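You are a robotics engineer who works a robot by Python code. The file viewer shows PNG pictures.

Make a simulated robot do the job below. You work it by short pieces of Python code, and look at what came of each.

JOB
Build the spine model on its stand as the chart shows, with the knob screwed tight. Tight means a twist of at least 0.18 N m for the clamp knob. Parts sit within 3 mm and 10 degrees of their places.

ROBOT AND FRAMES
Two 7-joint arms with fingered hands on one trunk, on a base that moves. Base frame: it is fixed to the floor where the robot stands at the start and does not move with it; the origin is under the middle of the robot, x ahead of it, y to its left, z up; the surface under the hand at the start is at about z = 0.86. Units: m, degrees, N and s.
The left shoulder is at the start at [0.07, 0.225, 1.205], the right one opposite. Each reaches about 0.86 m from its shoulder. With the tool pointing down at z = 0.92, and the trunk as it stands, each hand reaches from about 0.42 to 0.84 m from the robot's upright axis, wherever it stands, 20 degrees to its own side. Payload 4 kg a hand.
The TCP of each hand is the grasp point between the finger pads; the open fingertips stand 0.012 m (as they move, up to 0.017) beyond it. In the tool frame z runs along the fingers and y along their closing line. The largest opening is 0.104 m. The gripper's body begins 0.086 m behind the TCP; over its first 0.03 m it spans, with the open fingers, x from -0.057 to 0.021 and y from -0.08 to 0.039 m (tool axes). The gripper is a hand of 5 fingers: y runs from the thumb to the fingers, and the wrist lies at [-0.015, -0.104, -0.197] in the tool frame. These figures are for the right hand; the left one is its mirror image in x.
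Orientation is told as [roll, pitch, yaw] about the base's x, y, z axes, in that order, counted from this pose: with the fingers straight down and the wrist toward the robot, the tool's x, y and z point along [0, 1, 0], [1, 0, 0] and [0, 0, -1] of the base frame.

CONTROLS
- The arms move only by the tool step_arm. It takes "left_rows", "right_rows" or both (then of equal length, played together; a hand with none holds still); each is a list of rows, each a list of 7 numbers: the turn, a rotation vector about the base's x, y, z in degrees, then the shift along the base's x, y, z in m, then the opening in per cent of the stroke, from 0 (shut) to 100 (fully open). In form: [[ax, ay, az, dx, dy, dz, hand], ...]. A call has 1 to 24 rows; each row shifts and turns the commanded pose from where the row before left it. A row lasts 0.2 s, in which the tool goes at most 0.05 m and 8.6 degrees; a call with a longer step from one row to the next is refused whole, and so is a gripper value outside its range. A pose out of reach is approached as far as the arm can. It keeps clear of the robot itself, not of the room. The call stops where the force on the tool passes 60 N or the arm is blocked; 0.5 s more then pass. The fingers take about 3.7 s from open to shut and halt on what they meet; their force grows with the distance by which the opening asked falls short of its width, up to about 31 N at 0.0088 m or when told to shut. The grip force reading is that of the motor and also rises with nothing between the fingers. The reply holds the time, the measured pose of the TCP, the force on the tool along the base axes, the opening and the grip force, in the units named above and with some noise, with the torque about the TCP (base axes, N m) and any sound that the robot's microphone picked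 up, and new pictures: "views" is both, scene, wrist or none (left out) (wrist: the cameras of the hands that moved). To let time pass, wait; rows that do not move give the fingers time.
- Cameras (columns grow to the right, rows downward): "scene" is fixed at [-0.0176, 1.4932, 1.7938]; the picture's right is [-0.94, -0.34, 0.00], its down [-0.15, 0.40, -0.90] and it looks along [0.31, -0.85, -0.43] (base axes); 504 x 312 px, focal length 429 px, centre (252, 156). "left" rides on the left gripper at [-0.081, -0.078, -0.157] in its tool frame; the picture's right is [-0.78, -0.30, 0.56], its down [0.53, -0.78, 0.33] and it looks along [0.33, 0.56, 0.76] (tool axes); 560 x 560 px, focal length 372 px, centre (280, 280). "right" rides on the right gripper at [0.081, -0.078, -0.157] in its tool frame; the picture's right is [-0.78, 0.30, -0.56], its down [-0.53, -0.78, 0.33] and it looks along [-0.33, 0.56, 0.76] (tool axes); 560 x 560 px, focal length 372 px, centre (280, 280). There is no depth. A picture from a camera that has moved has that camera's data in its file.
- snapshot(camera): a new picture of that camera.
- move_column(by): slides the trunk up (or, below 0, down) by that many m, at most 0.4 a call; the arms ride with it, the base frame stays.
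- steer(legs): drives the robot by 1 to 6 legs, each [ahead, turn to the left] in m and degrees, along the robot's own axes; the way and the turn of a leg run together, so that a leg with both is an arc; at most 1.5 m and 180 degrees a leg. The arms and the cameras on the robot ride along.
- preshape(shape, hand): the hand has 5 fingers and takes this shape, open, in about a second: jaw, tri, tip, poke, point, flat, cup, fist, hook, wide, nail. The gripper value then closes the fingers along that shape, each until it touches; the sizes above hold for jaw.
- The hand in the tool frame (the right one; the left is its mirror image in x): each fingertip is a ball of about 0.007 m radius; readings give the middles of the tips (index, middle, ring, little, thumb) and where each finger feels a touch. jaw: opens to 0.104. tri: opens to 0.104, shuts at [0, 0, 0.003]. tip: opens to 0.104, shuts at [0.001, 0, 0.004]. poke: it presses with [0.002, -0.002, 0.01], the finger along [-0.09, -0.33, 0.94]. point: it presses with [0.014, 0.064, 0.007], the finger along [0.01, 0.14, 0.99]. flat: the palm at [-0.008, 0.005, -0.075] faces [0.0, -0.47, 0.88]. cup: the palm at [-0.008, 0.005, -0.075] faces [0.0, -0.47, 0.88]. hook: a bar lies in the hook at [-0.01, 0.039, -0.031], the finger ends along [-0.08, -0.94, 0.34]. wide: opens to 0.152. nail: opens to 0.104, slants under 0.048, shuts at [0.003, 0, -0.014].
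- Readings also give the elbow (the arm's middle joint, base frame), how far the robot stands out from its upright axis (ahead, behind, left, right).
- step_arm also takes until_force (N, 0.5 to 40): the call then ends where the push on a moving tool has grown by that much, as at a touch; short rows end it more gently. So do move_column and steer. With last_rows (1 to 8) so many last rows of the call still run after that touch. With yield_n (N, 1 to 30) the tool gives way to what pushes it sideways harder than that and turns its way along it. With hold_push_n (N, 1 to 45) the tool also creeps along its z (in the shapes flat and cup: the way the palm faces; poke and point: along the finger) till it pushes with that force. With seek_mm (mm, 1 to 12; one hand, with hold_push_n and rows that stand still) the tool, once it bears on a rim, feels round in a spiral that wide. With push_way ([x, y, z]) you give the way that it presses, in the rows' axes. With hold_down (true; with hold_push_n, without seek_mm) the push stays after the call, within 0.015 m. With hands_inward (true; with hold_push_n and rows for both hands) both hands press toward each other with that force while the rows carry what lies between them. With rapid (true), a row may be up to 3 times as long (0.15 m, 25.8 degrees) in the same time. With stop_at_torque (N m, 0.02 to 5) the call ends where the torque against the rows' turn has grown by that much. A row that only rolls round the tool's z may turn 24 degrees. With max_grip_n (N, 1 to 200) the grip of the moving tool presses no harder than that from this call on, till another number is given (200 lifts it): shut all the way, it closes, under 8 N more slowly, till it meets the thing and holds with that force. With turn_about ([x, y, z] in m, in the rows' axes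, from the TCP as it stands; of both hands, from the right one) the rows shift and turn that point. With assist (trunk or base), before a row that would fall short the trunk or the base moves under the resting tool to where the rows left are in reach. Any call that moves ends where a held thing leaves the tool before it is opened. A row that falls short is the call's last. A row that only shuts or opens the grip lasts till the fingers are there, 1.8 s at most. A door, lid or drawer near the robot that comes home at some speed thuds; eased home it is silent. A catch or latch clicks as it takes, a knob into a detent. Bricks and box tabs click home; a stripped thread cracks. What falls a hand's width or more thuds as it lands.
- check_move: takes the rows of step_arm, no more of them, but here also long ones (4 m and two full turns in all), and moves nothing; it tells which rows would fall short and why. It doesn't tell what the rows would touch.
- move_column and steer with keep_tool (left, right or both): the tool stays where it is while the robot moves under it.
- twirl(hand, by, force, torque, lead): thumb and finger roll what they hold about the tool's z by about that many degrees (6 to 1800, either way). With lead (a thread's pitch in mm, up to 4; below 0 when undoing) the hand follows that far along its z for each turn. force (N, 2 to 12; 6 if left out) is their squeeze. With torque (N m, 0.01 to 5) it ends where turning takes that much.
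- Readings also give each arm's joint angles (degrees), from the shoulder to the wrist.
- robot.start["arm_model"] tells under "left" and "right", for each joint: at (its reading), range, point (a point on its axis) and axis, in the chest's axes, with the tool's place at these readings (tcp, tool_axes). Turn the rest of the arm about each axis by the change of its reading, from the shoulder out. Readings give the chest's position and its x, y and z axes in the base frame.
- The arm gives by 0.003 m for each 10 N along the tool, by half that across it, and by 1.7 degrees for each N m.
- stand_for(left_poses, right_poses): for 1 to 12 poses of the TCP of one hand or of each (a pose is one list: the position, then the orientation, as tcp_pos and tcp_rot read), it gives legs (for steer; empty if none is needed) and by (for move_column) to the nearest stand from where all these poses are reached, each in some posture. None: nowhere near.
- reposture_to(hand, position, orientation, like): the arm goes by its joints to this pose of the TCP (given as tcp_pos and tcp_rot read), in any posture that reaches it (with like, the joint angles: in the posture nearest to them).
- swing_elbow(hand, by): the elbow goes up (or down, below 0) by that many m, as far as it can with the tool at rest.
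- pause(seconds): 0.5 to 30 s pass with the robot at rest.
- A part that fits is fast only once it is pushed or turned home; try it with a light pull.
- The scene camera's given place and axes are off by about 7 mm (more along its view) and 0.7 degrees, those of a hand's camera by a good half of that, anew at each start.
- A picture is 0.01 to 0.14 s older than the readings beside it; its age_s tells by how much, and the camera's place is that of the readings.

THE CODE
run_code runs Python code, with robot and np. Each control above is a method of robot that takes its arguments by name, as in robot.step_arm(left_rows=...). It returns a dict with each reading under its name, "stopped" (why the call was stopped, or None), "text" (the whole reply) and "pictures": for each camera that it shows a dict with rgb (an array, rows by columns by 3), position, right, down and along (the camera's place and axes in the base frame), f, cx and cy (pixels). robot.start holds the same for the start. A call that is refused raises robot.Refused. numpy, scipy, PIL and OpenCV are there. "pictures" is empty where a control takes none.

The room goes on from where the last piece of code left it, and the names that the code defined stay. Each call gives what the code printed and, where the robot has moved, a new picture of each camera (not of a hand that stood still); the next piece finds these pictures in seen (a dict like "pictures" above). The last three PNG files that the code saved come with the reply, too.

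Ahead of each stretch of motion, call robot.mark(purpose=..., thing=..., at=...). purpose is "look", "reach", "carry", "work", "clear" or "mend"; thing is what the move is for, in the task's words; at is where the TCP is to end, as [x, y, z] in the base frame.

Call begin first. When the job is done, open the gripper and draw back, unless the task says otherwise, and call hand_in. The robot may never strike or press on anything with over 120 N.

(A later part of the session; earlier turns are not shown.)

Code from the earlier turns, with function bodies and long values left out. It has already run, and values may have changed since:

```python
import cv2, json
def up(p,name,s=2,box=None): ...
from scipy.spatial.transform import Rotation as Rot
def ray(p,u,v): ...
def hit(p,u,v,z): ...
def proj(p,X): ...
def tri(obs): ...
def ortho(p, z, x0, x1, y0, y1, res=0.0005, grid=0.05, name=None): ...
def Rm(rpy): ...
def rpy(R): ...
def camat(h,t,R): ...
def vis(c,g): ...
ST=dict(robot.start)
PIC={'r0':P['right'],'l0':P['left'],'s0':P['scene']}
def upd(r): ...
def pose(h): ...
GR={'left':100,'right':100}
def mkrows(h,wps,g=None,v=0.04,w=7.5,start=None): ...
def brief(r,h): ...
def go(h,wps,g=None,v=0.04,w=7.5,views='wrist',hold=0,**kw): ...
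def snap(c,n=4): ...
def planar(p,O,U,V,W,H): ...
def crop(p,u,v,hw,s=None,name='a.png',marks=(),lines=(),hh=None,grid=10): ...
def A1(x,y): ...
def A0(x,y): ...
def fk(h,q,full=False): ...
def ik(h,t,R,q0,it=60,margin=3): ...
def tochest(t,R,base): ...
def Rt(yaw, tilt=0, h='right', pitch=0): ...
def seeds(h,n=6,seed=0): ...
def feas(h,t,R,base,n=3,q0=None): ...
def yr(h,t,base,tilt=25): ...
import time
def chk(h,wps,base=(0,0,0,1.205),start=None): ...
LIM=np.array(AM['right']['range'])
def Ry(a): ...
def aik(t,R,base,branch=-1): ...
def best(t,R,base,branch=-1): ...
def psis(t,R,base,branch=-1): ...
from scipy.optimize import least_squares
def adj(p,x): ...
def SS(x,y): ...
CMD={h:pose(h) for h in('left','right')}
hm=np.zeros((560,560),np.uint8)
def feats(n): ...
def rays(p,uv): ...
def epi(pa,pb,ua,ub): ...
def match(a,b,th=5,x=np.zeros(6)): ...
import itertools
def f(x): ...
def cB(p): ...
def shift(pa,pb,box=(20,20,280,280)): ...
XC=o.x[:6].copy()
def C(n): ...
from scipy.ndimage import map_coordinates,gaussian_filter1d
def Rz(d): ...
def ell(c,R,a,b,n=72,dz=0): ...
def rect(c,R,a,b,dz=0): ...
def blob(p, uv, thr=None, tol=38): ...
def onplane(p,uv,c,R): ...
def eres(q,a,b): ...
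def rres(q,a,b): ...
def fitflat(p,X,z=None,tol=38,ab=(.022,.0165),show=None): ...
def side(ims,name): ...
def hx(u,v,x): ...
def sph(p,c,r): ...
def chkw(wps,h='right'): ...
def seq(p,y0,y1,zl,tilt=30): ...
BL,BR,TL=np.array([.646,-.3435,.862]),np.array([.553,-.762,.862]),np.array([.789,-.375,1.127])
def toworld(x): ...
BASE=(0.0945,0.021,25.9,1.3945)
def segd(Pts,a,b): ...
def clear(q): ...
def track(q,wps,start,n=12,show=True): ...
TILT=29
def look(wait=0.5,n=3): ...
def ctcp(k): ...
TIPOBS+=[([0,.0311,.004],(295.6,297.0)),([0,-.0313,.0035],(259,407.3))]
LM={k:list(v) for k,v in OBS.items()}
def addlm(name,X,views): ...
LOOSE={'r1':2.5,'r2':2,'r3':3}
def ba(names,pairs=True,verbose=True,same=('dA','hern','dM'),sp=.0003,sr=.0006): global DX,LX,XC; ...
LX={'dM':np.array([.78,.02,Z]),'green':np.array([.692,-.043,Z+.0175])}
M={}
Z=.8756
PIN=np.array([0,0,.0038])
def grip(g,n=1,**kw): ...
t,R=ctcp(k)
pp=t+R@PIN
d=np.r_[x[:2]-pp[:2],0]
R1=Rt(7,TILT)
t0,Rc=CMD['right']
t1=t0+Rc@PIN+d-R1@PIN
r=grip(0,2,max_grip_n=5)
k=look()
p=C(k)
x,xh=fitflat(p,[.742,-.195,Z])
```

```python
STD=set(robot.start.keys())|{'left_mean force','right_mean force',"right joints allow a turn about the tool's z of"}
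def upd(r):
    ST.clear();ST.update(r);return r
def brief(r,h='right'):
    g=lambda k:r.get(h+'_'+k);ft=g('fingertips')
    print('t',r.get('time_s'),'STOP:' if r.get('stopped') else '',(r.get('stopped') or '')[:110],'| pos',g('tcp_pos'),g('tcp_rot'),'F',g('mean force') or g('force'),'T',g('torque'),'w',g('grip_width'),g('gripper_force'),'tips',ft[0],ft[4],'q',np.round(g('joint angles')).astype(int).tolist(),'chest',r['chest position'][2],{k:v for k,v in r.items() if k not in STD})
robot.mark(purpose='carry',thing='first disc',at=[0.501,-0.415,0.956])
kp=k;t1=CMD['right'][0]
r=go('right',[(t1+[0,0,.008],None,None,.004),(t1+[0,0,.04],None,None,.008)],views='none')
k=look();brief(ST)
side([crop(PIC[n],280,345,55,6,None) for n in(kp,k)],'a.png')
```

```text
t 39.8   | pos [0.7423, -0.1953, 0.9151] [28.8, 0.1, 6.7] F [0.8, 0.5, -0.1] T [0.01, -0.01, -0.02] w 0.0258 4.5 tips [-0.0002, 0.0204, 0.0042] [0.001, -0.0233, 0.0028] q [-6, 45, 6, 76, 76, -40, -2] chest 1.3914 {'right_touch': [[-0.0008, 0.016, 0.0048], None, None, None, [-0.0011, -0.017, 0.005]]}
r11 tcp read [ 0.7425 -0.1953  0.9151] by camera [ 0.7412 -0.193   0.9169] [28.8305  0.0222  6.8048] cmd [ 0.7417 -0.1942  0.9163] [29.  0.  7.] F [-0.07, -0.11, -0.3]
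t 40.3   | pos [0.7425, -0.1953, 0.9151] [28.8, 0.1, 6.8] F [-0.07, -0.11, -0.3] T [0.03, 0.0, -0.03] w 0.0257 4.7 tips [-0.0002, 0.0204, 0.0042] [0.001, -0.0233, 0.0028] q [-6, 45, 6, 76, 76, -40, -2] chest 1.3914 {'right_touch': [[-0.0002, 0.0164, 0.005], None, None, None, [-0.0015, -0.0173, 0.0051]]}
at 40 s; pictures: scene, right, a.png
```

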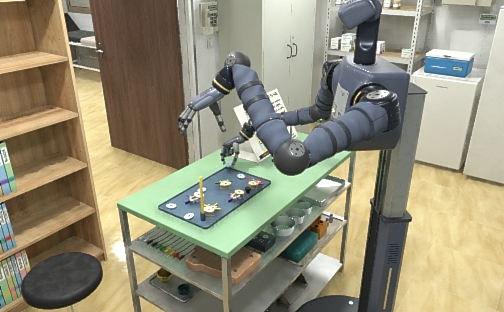

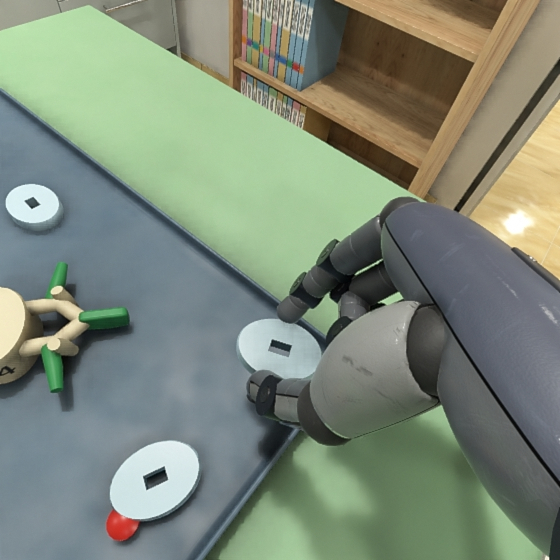

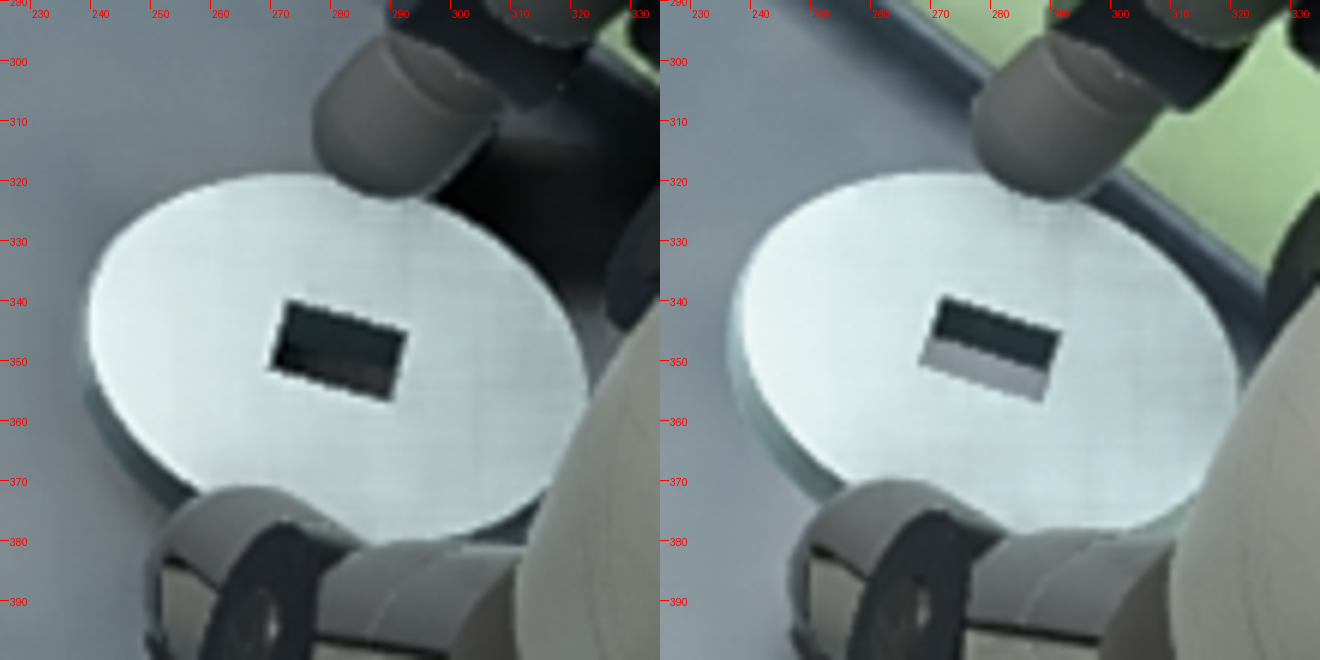

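```python
ROD=np.array([.502,-.416])
from scipy.interpolate import PchipInterpolator
def curve(keys,n=None,start=None,v=.04,w=7.0):
    # keys: (pos,yaw,tilt[,pitch]); smooth path from the commanded pose
    t0,R0_=start or CMD['right'];e=rpy(R0_);y0=e[2]+360*round((keys[0][1]-e[2])/360)
    K=np.array([np.r_[t0,y0,e[0],e[1]]]+[np.r_[k[0],k[1],k[2],k[3] if len(k)>3 else 0] for k in keys])
    d=np.diff(K,axis=0);s=np.r_[0,np.cumsum(np.maximum(np.linalg.norm(d[:,:3],axis=1)/v,np.linalg.norm(d[:,3:],axis=1)/w))]
    F=PchipInterpolator(s,K);n=n or int(np.ceil(s[-1]*1.1))+1
    wts=np.ones(n);wts[0]=wts[-1]=.5;ss=np.cumsum(wts)/wts.sum()*s[-1]
    return [(x[:3],Rm([x[4],x[5],x[3]])) for x in F(ss)]
def plan(wps,extra=()):
    q=ST['right_joint angles'];st=CMD['right'];cl=[];okk=True;qs=[]
    for w in list(wps)+list(extra):
        t,R=st;rv=Rot.from_matrix(w[1]@R.T).as_rotvec();m=max(2,int(np.linalg.norm(w[0]-t)/.015))
        for a in np.linspace(0,1,m+1)[1:]:
            q,ok=ik('right',*tochest(t+(w[0]-t)*a,Rot.from_rotvec(rv*a).as_matrix()@R,BASE),q,margin=1);cl.append(clear(q));okk&=ok;qs.append(q)
        st=(np.array(w[0]),w[1])
    qs=np.array(qs);print('rows',len(wps),'ok',okk,'end',q.round(),'margin',np.minimum(qs-LIM[:,0],LIM[:,1]-qs).min(0).round(),{k:float(min(c[k] for c in cl)) for k in cl[0]})
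    w=list(wps);st=max(1,int(np.ceil(len(w)/(23-len(extra)))));print(chkw(w[st-1:-1:st]+[w[-1]]+list(extra)))
def run(wps,**kw):return go('right',wps,v=.0499,w=8.5,views='none',**kw)
wp=curve([([.71,-.215,1.03],25,TILT),([.62,-.30,1.14],50,TILT),([.535,-.385,1.155],67,TILT)])
plan(wp,[(np.r_[ROD,z],Rt(67,TILT)) for z in(1.145,1.05,.955)])
```

```text
rows 13 ok True end [-31.  52.  35.  59. 100. -99. -82.] margin [19. 68. 81. 56. 54.  1. 90.] {'rod': 0.028, 'chart': 0.051, 'nerve': 0.469, 'cam': 0.056}
every row is in reach
at 40 s; pictures: scene
```

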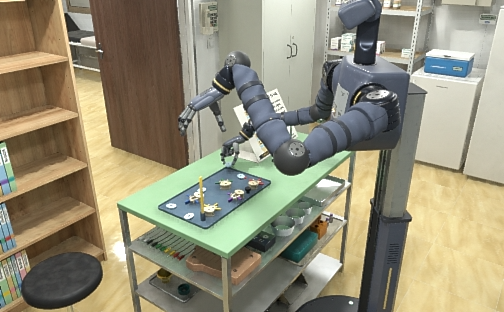

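```python
wp=curve([([.705,-.19,1.04],18,TILT),([.63,-.27,1.145],45,TILT),([.535,-.385,1.155],67,TILT)])
plan(wp,[(np.r_[ROD,z],Rt(67,TILT)) for z in(1.145,1.05,.955)])
r=run(wp);k=look();brief(ST)
crop(PIC[k],230,370,130,5,'a.png',marks=proj(C(k),np.array([[*ROD,z] for z in(.941,1.11,1.122)])))
```

```text
rows 13 ok True end [-31.  52.  35.  59. 100. -99. -82.] margin [19. 68. 81. 47. 54.  1. 90.] {'rod': 0.034, 'chart': 0.053, 'nerve': 0.466, 'cam': 0.056}
every row is in reach
t 43.3   | pos [0.531, -0.3831, 1.1541] [28.9, 0.2, 66.8] F [-0.8, -0.3, -0.5] T [0.02, 0.03, -0.01] w 0.0265 3.4 tips [-0.0002, 0.0204, 0.0042] [-0.0008, -0.0235, 0.0023] q [-47, 59, 63, 83, 114, -108, -54] chest 1.3916 {'right_touch': [[-0.0003, 0.0156, 0.0036], None, None, None, [-0.0009, -0.0166, 0.0048]]}
r12 tcp read [ 0.5311 -0.3832  1.1539] by camera [ 0.5316 -0.3834  1.1546] [29.0098  0.3604 66.8769] cmd [ 0.535 -0.385  1.155] [29.  0. 67.] F [-0.14, -0.18, -0.5]
t 43.8   | pos [0.5311, -0.3832, 1.1539] [28.9, 0.3, 66.8] F [-0.14, -0.18, -0.5] T [0.03, -0.01, -0.02] w 0.0251 2.7 tips [0.0005, 0.0223, 0.0045] [0.0012, -0.0225, 0.0033] q [-47, 60, 63, 83, 114, -108, -54] chest 1.3916 {'right_touch': [[-0.0009, 0.0166, 0.004], None, None, None, [-0.0013, -0.0173, 0.0045]]}
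a.png origin 100 240 scale 5
at 44 s; pictures: scene, right, a.png
```

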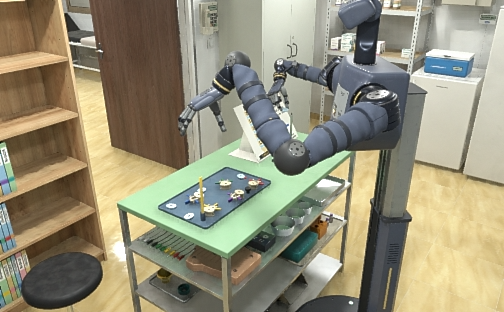

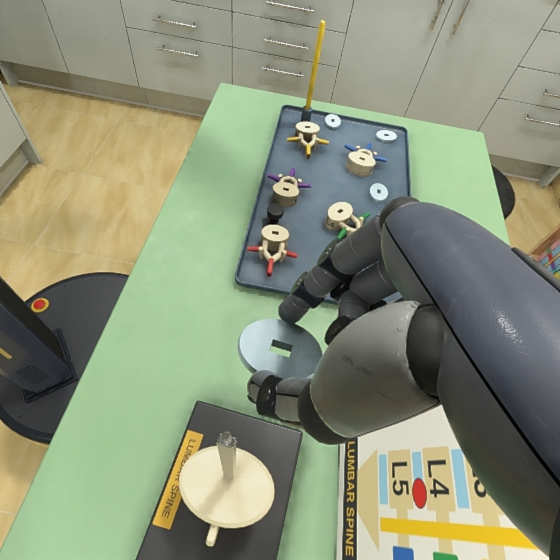

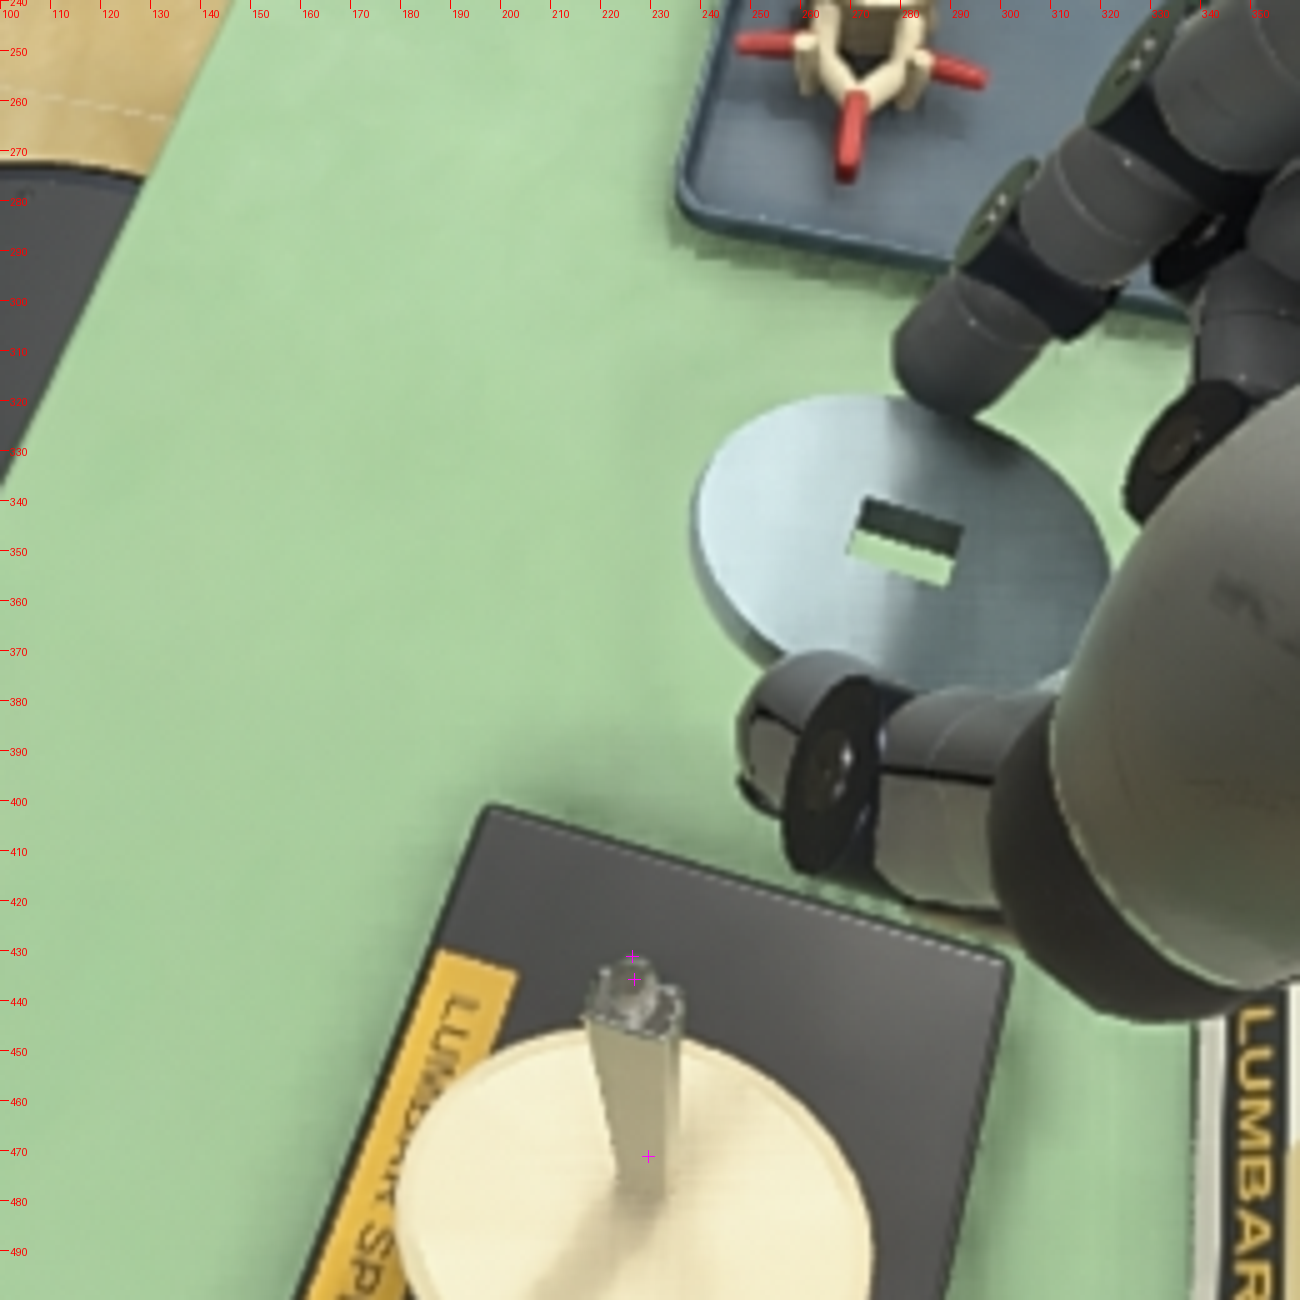

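```python
PIC[k]['rgb']=snap('right',8)['rgb']
a=crop(PIC['r12'],226,445,20,17,None,grid=5);b=crop(PIC['r1'],243,368,20,17,None,grid=5)
side([a,b],'a.png')
crop(PIC['r12'],200,480,60,9,'b.png')
crop(PIC['r12'],330,190,95,6,'c.png')
```

```text
b.png origin 140 420 scale 9
c.png origin 235 95 scale 6
at 44 s; pictures: a.png, b.png, c.png
```

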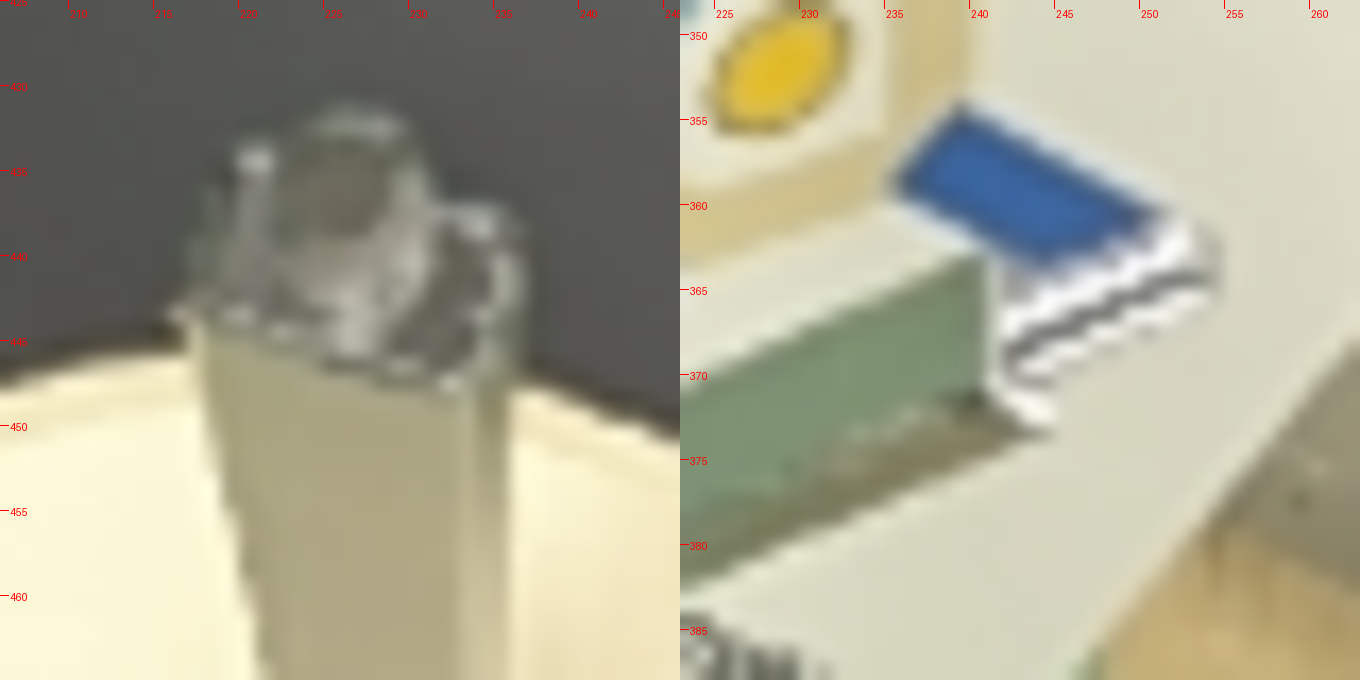

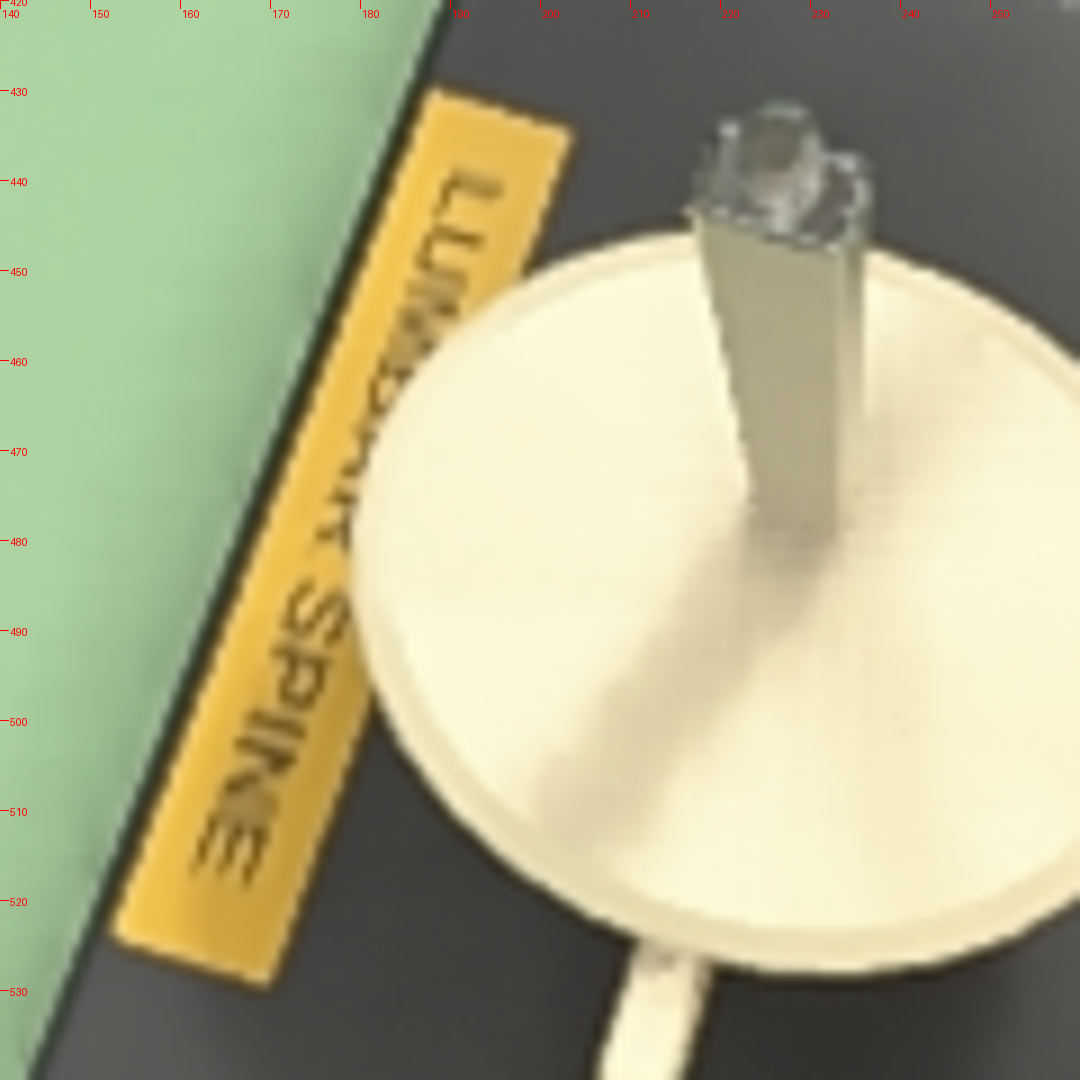

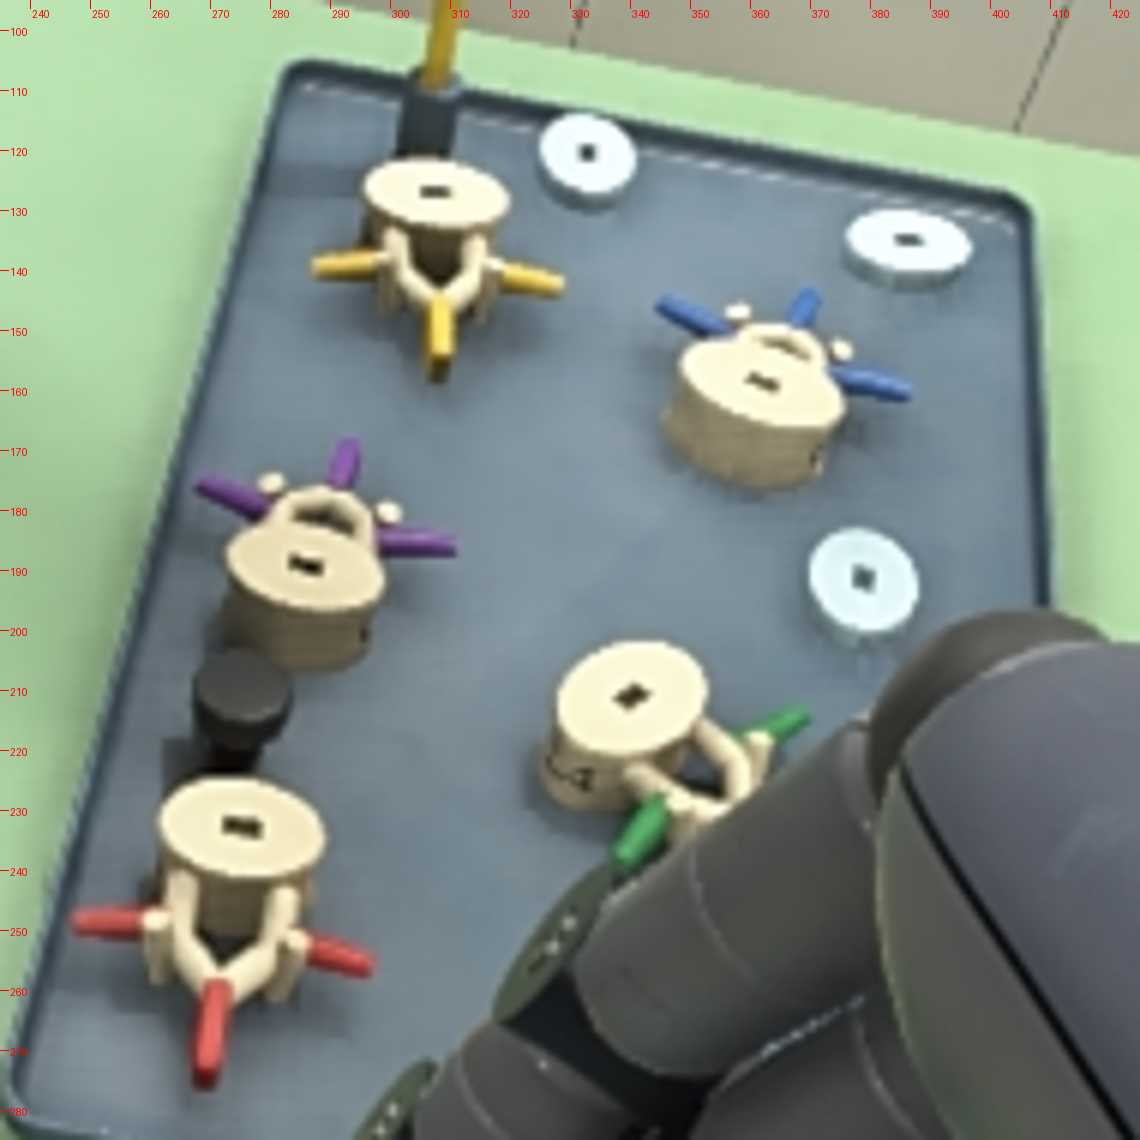

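```python
B12=lambda x,y:('r12',140+x/9,420+y/9);C12=lambda x,y:('r12',235+x/6,95+y/6)
LM['np_fl'].append(B12(428,87));LM['np_bl'].append(B12(574,129));LM['np_br'].append(B12(271,991));LM['np_fr'].append(B12(107,937))
LM['sh']=[('r12',226.6,440.6),('r1',243.0,368.1)];LM['stud']=[('r12',226.5,435.6),('r1',253.0,362.6)]
LM['dM'].append(C12(863,578));LM['green'].append(C12(631,696))
addlm('dM',[.778,.019,Z],['r11']);addlm('hern',[.666,-.162,Z],['r8','r9','r10','r11'])
addlm('blue',[.757,.087,Z+.0175],['r4','r5']);LM['blue'].append(C12(763,382))
LM['red']=[('r4',640/7,450+666/7),C12(242,826)]
LM['dA']=[o for o in LM['dA']]
LX.pop('dM');LX.pop('green')
t0=time.time();ba(['r%d'%i for i in range(13)],sp=.0007,sr=.0012,verbose=False);print(time.time()-t0)
```

```text
XC [-2.1779  2.3751  4.3975 -2.7537 -5.2009  0.7484] sd [0.3993 0.4943 0.7852 0.9482 1.2093 1.1486]
rms [0.69, 0.66, 0.59] tips [ 0.1  0.4  0.1  0.7 -1.2  1.8  0.8  1.9 -2.1  0.4  0.4  0.  -0.3 -0.1 -0.4 -1.7]
np_bl [ 0.4743 -0.3698  0.881 ] [0.5 0.6 1.1]
np_fl [ 0.4569 -0.3635  0.8811] [0.6 0.6 1.1]
np_fr [ 0.4256 -0.4485  0.881 ] [0.6 0.7 1.1]
np_br [ 0.4429 -0.4552  0.8804] [0.6 0.7 1.1]
ch1 [ 0.6134 -0.5261  0.8914] [0.9 1.2 1.7]
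ch2 [ 0.603  -0.5231  0.876 ] [0.9 1.2 1.7]
rodc [ 0.4988 -0.4138  0.9409] [0.6 0.7 1.2]
dA [ 0.7427 -0.196   0.874 ] [0.5 0.4 1. ]
hern [ 0.6668 -0.1627  0.874 ] [0.5 0.4 1. ]
dM [0.7787 0.0188 0.8741] [0.6 0.6 1. ]
green [ 0.691  -0.0438  0.8899] [0.6 0.5 1.2]
sh [ 0.5021 -0.4175  1.1088] [0.5 0.6 0.9]
stud [ 0.5024 -0.4171  1.1207] [0.5 0.6 0.9]
blue [0.7578 0.0872 0.8898] [0.8 0.9 1.5]
red [ 0.5795 -0.0887  0.8901] [0.5 0.5 1.1]
11.127363920211792
at 44 s; pictures: none, as the robot has not moved
```

```python
ROD=np.array([.5022,-.4174]);ZS,ZSH,ZT=.941,1.1088,1.1207;YS=-20.2;Z=.874;ZV=.890
def Cb(n):return adj(PIC[n],XC+DX.get(n,np.zeros(6)))
def gray(n):
    if 'g' not in PIC[n]:PIC[n]['g']=cv2.GaussianBlur(cv2.cvtColor(PIC[n]['rgb'],cv2.COLOR_RGB2GRAY).astype('f'),(0,0),.6)
    return PIC[n]['g']
def samp(g,uv):return cv2.remap(g,(uv[...,0]-.5).astype('f'),(uv[...,1]-.5).astype('f'),cv2.INTER_CUBIC)
def patch(ref,pr,X,nrm,n,pn,hw=9,sr=5):
    c=proj(pn,X)
    if (X-pn['position'])@pn['along']<.05 or min(c)<hw+sr or max(c)>560-hw-sr or hm2[int(c[1]),int(c[0])]:return None
    a=np.arange(-hw,hw+1);G=np.stack(np.meshgrid(a,a),-1)+c
    d=rays(pn,G.reshape(-1,2));Pw=pn['position']+d*(((X-pn['position'])@nrm)/(d@nrm))[:,None];uv=proj(pr,Pw).reshape(G.shape)
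    if uv.min()<1 or uv.max()>559:return None
    T=samp(gray(ref),uv);b=np.arange(-hw-sr,hw+sr+1);I=samp(gray(n),np.stack(np.meshgrid(b,b),-1)+c)
    m=cv2.matchTemplate(I,T,cv2.TM_CCOEFF_NORMED);_,mx,_,loc=cv2.minMaxLoc(m)
    if mx<.85:return None
    try:cc,W=cv2.findTransformECC(T,I,np.array([[1,0,loc[0]],[0,1,loc[1]]],'f'),cv2.MOTION_TRANSLATION,(3,30,1e-4),None,1)
    except cv2.error:return None
    return c+W[:,2]-sr if cc>.92 else None
hm2=np.zeros((560,560),np.uint8);cv2.fillPoly(hm2,[np.array([(265,295),(320,230),(375,195),(410,188),(485,222),(560,285),(560,560),(490,560),(430,425),(370,465),(290,455),(238,425),(228,350),(235,315)],np.int32)],1)
# chart plane
cp=[tri([(Cb('r0'),a/2.5,b/2.5),(Cb('r1'),c/2.5,d/2.5)])[0] for a,b,c,d in[(915,298,446,304),(465,735,13,800),(970,1200,578,1008),(997,444,530,424)]]+[LX['ch1'],LX['ch2']]
cp=np.array(cp);CH0=cp.mean(0);CHN=np.linalg.svd(cp-CH0)[2][2];print((cp-CH0)@CHN,CHN)
UP=np.array([0,0,1.]);PL={}
def addfeat(ref,poly3,X0,nrm,N,tag,excl=None):
    p=Cb(ref);m=np.zeros((560,560),np.uint8);cv2.fillPoly(m,[proj(p,np.array(poly3)).astype(np.int32)],1);m[cv2.dilate(hm,np.ones((15,15)))>0]=0
    if excl is not None:
        for e in excl:cv2.line(m,*[tuple(map(int,a)) for a in proj(p,np.array(e[:2]))],0,e[2])
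    m[:12]=0;m[-12:]=0;m[:,:12]=0;m[:,-12:]=0
    pts=cv2.goodFeaturesToTrack(gray(ref),N,.03,14,mask=m,blockSize=7)
    for i,uv in enumerate(pts[:,0]+.5):
        o,d=ray(p,*uv);X=o+d*((X0-o)@nrm)/(d@nrm);nm='%s%s_%d'%(tag,ref,i);PL[nm]=(ref,nrm,uv);LM[nm]=[(ref,*uv)];LX[nm]=X
rodseg=[(np.r_[ROD,.94],np.r_[ROD,1.125],36)]
addfeat('r1',[BL+[0,0,.004],BR+[0,0,.004],BR+TL-BL,TL],CH0,CHN,45,'c',rodseg)
npq=np.array([LX[a] for a in('np_bl','np_fl','np_fr','np_br')]);npc=npq.mean(0)
addfeat('r0',npc+(npq-npc)*1.15,npc,UP,10,'n')
def tracklm(n,pn=None):
    pn=pn or Cb(n);out={}
    for nm,(ref,nrm,uv) in PL.items():
        if ref==n:continue
        pr=Cb(ref);o,d=ray(pr,*uv);X=o+d*((LX[nm]-o)@nrm)/(d@nrm)
        c=patch(ref,pr,X,nrm,n,pn)
        if c is not None:out[nm]=c
    return out
for n in['r0','r1','r2','r3','r4','r12']:
    o=tracklm(n);e=np.array([o[a]-proj(Cb(n),LX[a]) for a in o]).reshape(-1,2);print(n,len(o),e.mean(0) if len(o) else '',e.std(0) if len(o) else '')
    for a,c in o.items():
        if np.linalg.norm(c-proj(Cb(n),LX[a])-np.median(e,0))<1.2:LM[a].append((n,*c))
```

```text
[-0.0027 -0.0038 -0.0038  0.0023  0.0031  0.0049] [-0.8512  0.1933  0.488 ]
r0 5 [-0.3729 -0.0698] [0.3202 0.204 ]
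r1 6 [0.2953 0.2317] [0.1866 0.2622]
r2 41 [-0.4317  0.1216] [0.2536 0.1316]
r3 12 [-0.0675  0.1432] [0.1513 0.2007]
r4 0  
r12 11 [-0.6654 -1.2643] [0.3115 0.8262]
at 44 s; pictures: none, as the robot has not moved
```

```python
def ba(names,same=(('dA','hern','dM'),),sp=.0007,sr=.0012,show=('sh','stud','hern','green','np_bl')):
    global XC
    lm={k:[o for o in v if o[0] in names] for k,v in LM.items()};lm={k:v for k,v in lm.items() if len(v)>1}
    ks=list(lm);X0=np.array([tri([(C(n),u,v) for n,u,v in lm[k]])[0] if k not in LX else LX[k] for k in ks]);N=len(names);ni={n:i for i,n in enumerate(names)}
    ea=[];eb=[];ua=[];ub=[]
    for a,b in itertools.combinations(names,2):
        if np.linalg.norm(PIC[a]['position']-PIC[b]['position'])<.03 or PIC[a]['along']@PIC[b]['along']<.5:continue
        if (a,b) not in M:M[a,b]=match(a,b,2.5,XC)
        if len(M[a,b][0])>7:
            u,v=(u[::max(1,len(u)//30)] for u in M[a,b]);ua+=list(u);ub+=list(v);ea+=[ni[a]]*len(u);eb+=[ni[b]]*len(u)
    h=lambda u:(lambda d:d/np.linalg.norm(d,axis=1,keepdims=True))(np.c_[(np.array(u)-280)/371.8,np.ones(len(u))]);ua,ub=h(ua),h(ub);ea,eb=np.array(ea),np.array(eb)
    oi=np.array([ni[o[0]] for k in ks for o in lm[k]]);oj=np.array([j for j,k in enumerate(ks) for o in lm[k]]);ouv=np.array([o[1:] for k in ks for o in lm[k]])
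    B0=np.array([cB(PIC[n]) for n in names]);P0=np.array([PIC[n]['position'] for n in names]);c0=camat('right',np.zeros(3),np.eye(3))
    sg=np.array([np.r_[[sp]*3,[sr]*3]*LOOSE.get(n,1) for n in names]);TA=np.array([a for a,b in TIPOBS]);TB=np.array([b for a,b in TIPOBS])
    rob=lambda e:np.sign(e)*np.sqrt(4*np.log1p(e*e/4))
    def f(x,parts=False):
        D=x[6:6+6*N].reshape(N,6);Dx=D+x[:6];B=B0@Rot.from_rotvec(Dx[:,3:]).as_matrix();Pp=P0+np.einsum('nij,nj->ni',B0,Dx[:,:3]);X=X0+x[6+6*N:].reshape(-1,3)
        a=np.einsum('nij,nj->ni',B[ea],ua);b=np.einsum('nij,nj->ni',B[eb],ub);t=Pp[eb]-Pp[ea];na,nb=np.cross(t,a),np.cross(t,b)
        e=(na*b).sum(1)/np.sqrt((na**2).sum(1)+(nb**2).sum(1))*372/.35;e=np.sign(e)*np.sqrt(np.log1p(e*e))
        d=np.einsum('nji,nj->ni',B[oi],X[oj]-Pp[oi]);l=rob((280+371.8*d[:,:2]/d[:,2:]-ouv).ravel()/.25)
        tp=(proj(adj(c0,x[:6]),TA)-TB).ravel()/2.5
        zs=np.concatenate([(lambda z:z-z.mean())(np.array([X[ks.index(k),2] for k in g if k in ks])) for g in same])/.0002
        pr=(D/sg).ravel()
        if parts:return e,l,tp*2.5,pr
        return np.r_[e,l,tp,zs,x[:3]/.003,x[3:6]/.006,pr,x[6+6*N:]/.01,(X[ks.index('hern'),2]-.873)/.001]
    o=least_squares(f,np.r_[XC,np.concatenate([DX.get(n,np.zeros(6)) for n in names]),np.zeros(3*len(ks))],x_scale=.001,max_nfev=10);x=o.x
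    XC=x[:6].copy();LX.update({k:X0[i]+x[6+6*N:].reshape(-1,3)[i] for i,k in enumerate(ks)});DX.update({n:x[6+6*i:12+6*i] for i,n in enumerate(names)})
    sd=np.sqrt(np.diag(np.linalg.inv(o.jac.T@o.jac)))
    print('XC',XC*1000,'sd',sd[:6]*1000);e,l,tp,pr=f(x,True);print('rms',[float(np.sqrt((a**2).mean()).round(2)) for a in(e,l,tp,pr)])
    for k in show:print(k,LX[k])
LOOSE={'r1':1.5,'r2':1.3,'r3':1.5}
t0=time.time();ba(['r%d'%i for i in range(13)]);print(time.time()-t0)
cp=np.array([LX[a] for a in PL if a[0]=='c' and len(LM[a])>1]);CH0=cp.mean(0);CHN=np.linalg.svd(cp-CH0)[2][2];print(((cp-CH0)@CHN).std(),CHN)
for a in PL:
    if a[0]=='c':PL[a]=(PL[a][0],CHN,PL[a][2])
addfeat('r12',[BL+[0,0,.004],BR+[0,0,.004],BR+TL-BL,TL],CH0,CHN,25,'c')
npq=np.array([LX[a] for a in('np_bl','np_fl','np_fr','np_br')]);npc=npq.mean(0)
addfeat('r12',npc+(npq-npc)*1.15,npc,UP,8,'n',[(np.r_[ROD+[-.003,-.01],.941],np.r_[ROD+[-.003,-.01],.942],112)])
for i,uv in enumerate([(198,402),(301,433),(238,281)]):
    nm='sr12_%d'%i;PL[nm]=('r12',UP,np.array(uv,float));LM[nm]=[('r12',*uv)];LX[nm]=hit(Cb('r12'),*uv,.880 if i<2 else .872)
d=LX['np_fr']+LX['np_br']-LX['np_fl']-LX['np_bl'];print('stand yaw',np.degrees(np.arctan2(d[1],d[0]))+90)
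# in-hand fit by colour edges
def edges(n,uv,nr,rng_=2.5):
    im=PIC[n]['rgb'].astype('f');s=np.arange(-rng_-1,rng_+1.01,.25);tn=np.stack([-nr[:,1],nr[:,0]],1)
    V=np.mean([samp(im,uv[:,None]+k*tn[:,None]+s[None,:,None]*nr[:,None]) for k in(-.8,0,.8)],0)
    G=np.linalg.norm(gaussian_filter1d(V,2,axis=1,order=1),axis=2)*4;Gm=G[:,4:-4];i=Gm.argmax(1)+4;j=np.arange(len(uv))
    a,b,c=G[j,i-1],G[j,i],G[j,i+1];off=s[i]+.25*.5*(a-c)/(a-2*b+c-1e-9)
    return off,(b>6)&(b>=a)&(b>=c)
def model(a,b,H,sa=.0052,sb=.0032):
    t=np.linspace(0,2*np.pi,90,endpoint=False);Pt=[];Tn=[];K=[]
    for z,kk in((0,0),(-H,1)):
        Pt+=list(np.stack([a*np.cos(t),b*np.sin(t),0*t+z],1));Tn+=list(np.stack([-a*np.sin(t),b*np.cos(t),0*t],1));K+=[kk]*90
    cs=np.array([[sa,sb],[-sa,sb],[-sa,-sb],[sa,-sb],[sa,sb]])
    for z,kk in((0,2),(-H,3)):
        for i in range(4):
            for s_ in(np.linspace(.12,.88,10) if i%2==0 else np.linspace(.2,.8,6)):Pt.append(np.r_[cs[i]+(cs[i+1]-cs[i])*s_,z]);Tn.append(np.r_[cs[i+1]-cs[i],0]);K.append(kk)
    Tn=np.array(Tn);return np.array(Pt),Tn/np.linalg.norm(Tn,axis=1,keepdims=True),np.array(K)
def fit6(n,p,c,R,dims,show=None,occl=None,zs=.001,rs=8,tips=None):
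    Pt,Tn,K=model(*dims);c0,R0_=np.array(c,float),R;x=np.zeros(6)
    def ps(x):return c0+x[:3],Rot.from_rotvec(x[3:]).as_matrix()@R0_
    for it,rg in enumerate((4,3,2,1.5,1.2)):
        c,R=ps(x);X=c+Pt@R.T;uv=proj(p,X);tn=proj(p,X+1e-4*Tn@R.T)-uv;tn/=np.linalg.norm(tn,axis=1,keepdims=True);nr=np.stack([tn[:,1],-tn[:,0]],1)
        v=(p['position']-X)@R;outn=np.stack([Tn[:,1],-Tn[:,0]],1);fc=(v[:,:2]*outn).sum(1)/v[:,2]*dims[2]
        top=Pt[:,:2]+v[:,:2]/v[:,2:]*dims[2]
        vis=(K==0)|(K==2)|((K==1)&(fc>.0012))|((K==3)&(fc<-.0012)&(abs(top[:,0])<.0046)&(abs(top[:,1])<.0026))
        vis&=~((K==0)&(fc>.0001)&(fc<.0011))
        if occl is not None:vis&=occl[uv[:,1].astype(int).clip(0,559),uv[:,0].astype(int).clip(0,559)]==0
        off,ok=edges(n,uv,nr,rg);ok&=vis;tg=uv+off[:,None]*nr
        def f(x):
            c,R=ps(x);e=((proj(p,c+Pt[ok]@R.T)-tg[ok])*nr[ok]).sum(1)/(.6 if it<2 else .3)
            return np.r_[np.sign(e)*np.sqrt(np.log1p(e*e)),x[:2]/.003,x[2]/zs*2,np.degrees(x[3:])/rs*2]
        o=least_squares(f,x,x_scale=[.001]*3+[.02]*3);x=o.x
    c,R=ps(x);e=((proj(p,c+Pt[ok]@R.T)-tg[ok])*nr[ok]).sum(1)
    print('fit',n,'c',c,'rpy',Rot.from_matrix(R).as_euler('xyz',degrees=True).round(1),'normal',R[:,2].round(3),'n',ok.sum(),'mad',np.median(abs(e)).round(2))
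    if show:
        im=crop(PIC[n],*proj(p,c),55 if dims[2]<.01 else 75,8 if dims[2]<.01 else 7,show,lines=[proj(p,ell(c,R,dims[0],dims[1])),proj(p,rect(c,R,.0052,.0032))],marks=tg[ok&(K%2==1)])
    return c,R
def occ(polys):
    m=np.zeros((560,560),np.uint8)
    for q in polys:cv2.fillPoly(m,[np.array(q,np.int32)],1)
    return m
OCD=occ([[(245,385),(252,371),(266,367),(284,375),(306,375),(312,362),(335,330),(420,290),(420,460),(245,460)],[(275,308),(279,321),(290,326),(301,322),(330,290),(300,280)]])
DD=(.0217,.0162,.008)
def tool(n):
    p=Cb(n);q=adj(camat('right',np.zeros(3),np.eye(3)),XC);R=Rot.from_matrix(cB(p)@cB(q).T).as_matrix();return p['position']-R@q['position'],R
x,xh=fitflat(Cb('r10'),[.742,-.195,LX['hern'][2]]);print(x,xh)
c,R=fit6('r10',Cb('r10'),np.r_[x[:2],LX['hern'][2]],Rz(x[2]),DD,occl=OCD)
t,Rt_=tool('r10');IH=(Rt_.T@(c-t),Rt_.T@R);print(IH[0])
for n in('r11','r12'):
    t,Rt_=tool(n);c,R=fit6(n,Cb(n),t+Rt_@IH[0],Rt_@IH[1],DD,occl=OCD,show='a.png');print(Rt_.T@(c-t))
```

```text
XC [-2.2002  2.4121  4.6679 -3.0812 -5.2624  1.001 ] sd [0.3671 0.444  0.5811 0.848  1.0818 0.93  ]
rms [0.69, 0.33, 0.98, 0.6]
sh [ 0.502  -0.4177  1.1085]
stud [ 0.5023 -0.4173  1.1203]
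hern [ 0.6669 -0.1627  0.8737]
green [ 0.6912 -0.0438  0.8893]
np_bl [ 0.4743 -0.37    0.8804]
1.6708400249481201
0.0002601850354795649 [-0.8457  0.1931  0.4976]
stand yaw -20.250854119106506
[  0.742   -0.1939 100.2223   0.0215   0.0159] [  0.7421  -0.1941 100.4146   0.0052   0.0032]
fit r10 c [ 0.7419 -0.1942  0.8741] rpy [  0.7  -1.4 102. ] normal [ 0.018 -0.022  1.   ] n 92 mad 0.14
[-0.0018 -0.0005  0.0035]
fit r11 c [ 0.7409 -0.1931  0.913 ] rpy [ 1.6 -1.5 99.5] normal [ 0.031 -0.021  0.999] n 98 mad 0.16
a.png origin 225 293 scale 8
[-0.0012 -0.0006  0.0037]
fit r12 c [ 0.5311 -0.3832  1.1491] rpy [  0.5  -3.6 159.9] normal [ 0.062 -0.014  0.998] n 96 mad 0.14
a.png origin 226 293 scale 8
[-0.0022 -0.0001  0.0044]
at 44 s; pictures: a.png
```

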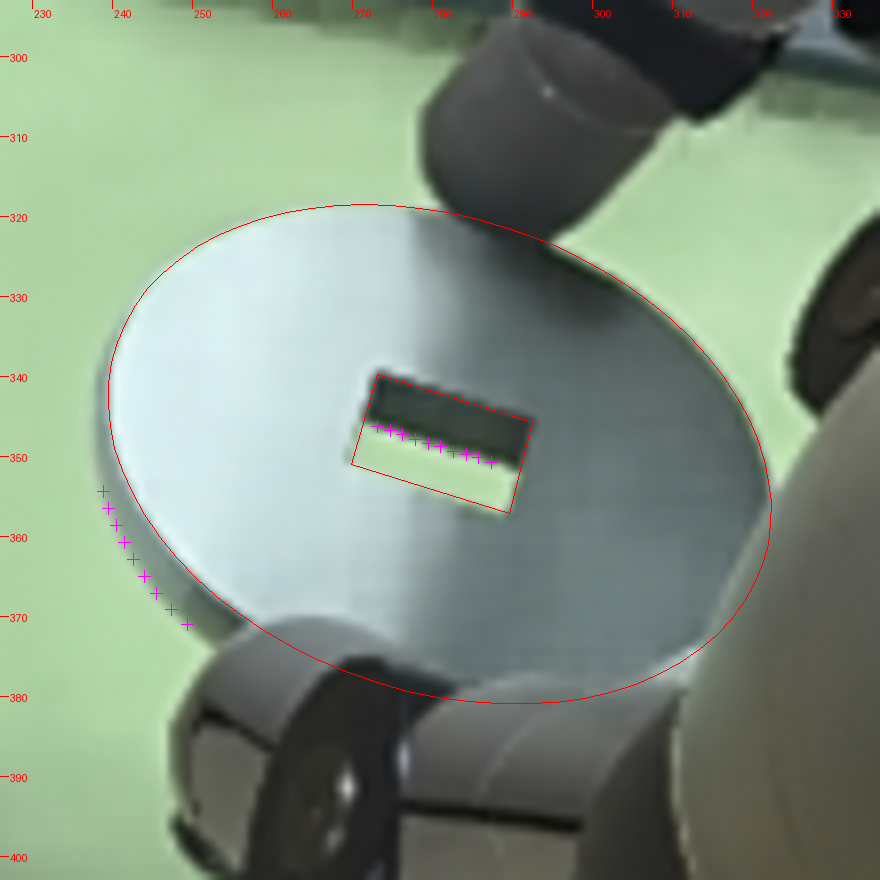

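```python
ROD=np.array([.5021,-.4175]);ZSH,ZT=1.1085,1.1203;Z=.8737;ZV=.8895
def locate(n,extra=()):
    x=np.zeros(6)
    for it in range(2):
        o=tracklm(n,adj(PIC[n],XC+x));X=np.array([LX[a] for a in o]+[e[0] for e in extra]).reshape(-1,3);U=np.array(list(o.values())+[e[1] for e in extra]).reshape(-1,2)
        def f(x):
            e=(proj(adj(PIC[n],XC+x),X)-U).ravel()/.2;return np.r_[np.sign(e)*np.sqrt(2*np.log1p(e*e/2)),x[:3]/.0007,x[3:]/.0012]
        s_=least_squares(f,x,x_scale=.001);x=s_.x
    DX[n]=x;e=proj(Cb(n),X)-U
    for i,a in enumerate(o):
        LM[a]=[q for q in LM[a] if q[0]!=n]
        if np.linalg.norm(e[i])<.8:LM[a].append((n,*o[a]))
    print('locate',n,len(o),'dx',(x*1000).round(1),'mad',np.median(abs(e)).round(2) if len(e) else None,'tool',tool(n)[0],rpy(tool(n)[1]).round(2))
def rel(n,t1,R1=None):
    # commanded pose that takes the tool, as seen in picture n, to (t1,R1)
    t,R=tool(n);tc,Rc=PIC[n]['cmd']
    return (tc+np.array(t1)-t,Rc if R1 is None else R1@R.T@Rc)
t,Rt_=tool('r12');IH=(Rt_.T@(c-t),Rt_.T@R)
bot=c+R@[0,0,-.008];d=np.r_[ROD,ZT+.003]-bot;print(d)
t0=CMD['right'][0]
r=go('right',[(t0+d*[.85,.85,.4],None,None,.015),(t0+d,None,None,.006)],views='none')
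k=look();locate(k);t,Rt_=tool(k);c,R=fit6(k,Cb(k),t+Rt_@IH[0],Rt_@IH[1],DD,occl=OCD);bot=c+R@[0,0,-.008];print('bottom-stud mm',(bot-np.r_[ROD,ZT])*1000)
def rodlines(p):return [proj(p,ell(np.r_[ROD,ZT],np.eye(3),.0025,.0025)),proj(p,rect(np.r_[ROD,ZSH],Rz(YS),.0045,.0025)),proj(p,rect(np.r_[ROD,ZS],Rz(YS),.0045,.0025))]
side([crop(PIC[k],280,350,22,16,None,lines=rodlines(Cb(k))[:1]),crop(PIC[k],250,420,70,5,None,lines=rodlines(Cb(k)))],'a.png')
```

```text
[-0.0285 -0.0344 -0.0179]
t 45.4   | pos [0.5076, -0.4184, 1.1377] [29.1, 0.2, 66.7] F [-0.9, -0.5, -1.1] T [0.03, -0.03, -0.01] w 0.0256 3.5 tips [0.0004, 0.0212, 0.0042] [0.0007, -0.023, 0.0029] q [-48, 56, 65, 79, 111, -112, -60] chest 1.3916 {'right_touch': [[-0.0014, 0.0166, 0.0057], None, None, None, [-0.0019, -0.0169, 0.0045]]}
r13 tcp read [ 0.5077 -0.4183  1.1378] by camera [ 0.5054 -0.4199  1.1378] [29.0046  0.2771 66.8951] cmd [ 0.5065 -0.4194  1.1371] [29.  0. 67.] F [0.04, -0.18, 0.2]
locate r13 17 dx [ 0.2 -0.6  0.3  0.6  0.8  1. ] mad 0.06 tool [ 0.5058 -0.4191  1.1379] [29.01  0.23 66.83]
fit r13 c [ 0.506  -0.4193  1.1323] rpy [ -1.1  -0.8 159.4] normal [ 0.007 -0.022  1.   ] n 92 mad 0.16
bottom-stud mm [ 3.8285 -1.5732  3.9856]
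at 46 s; pictures: scene, right, a.png
```

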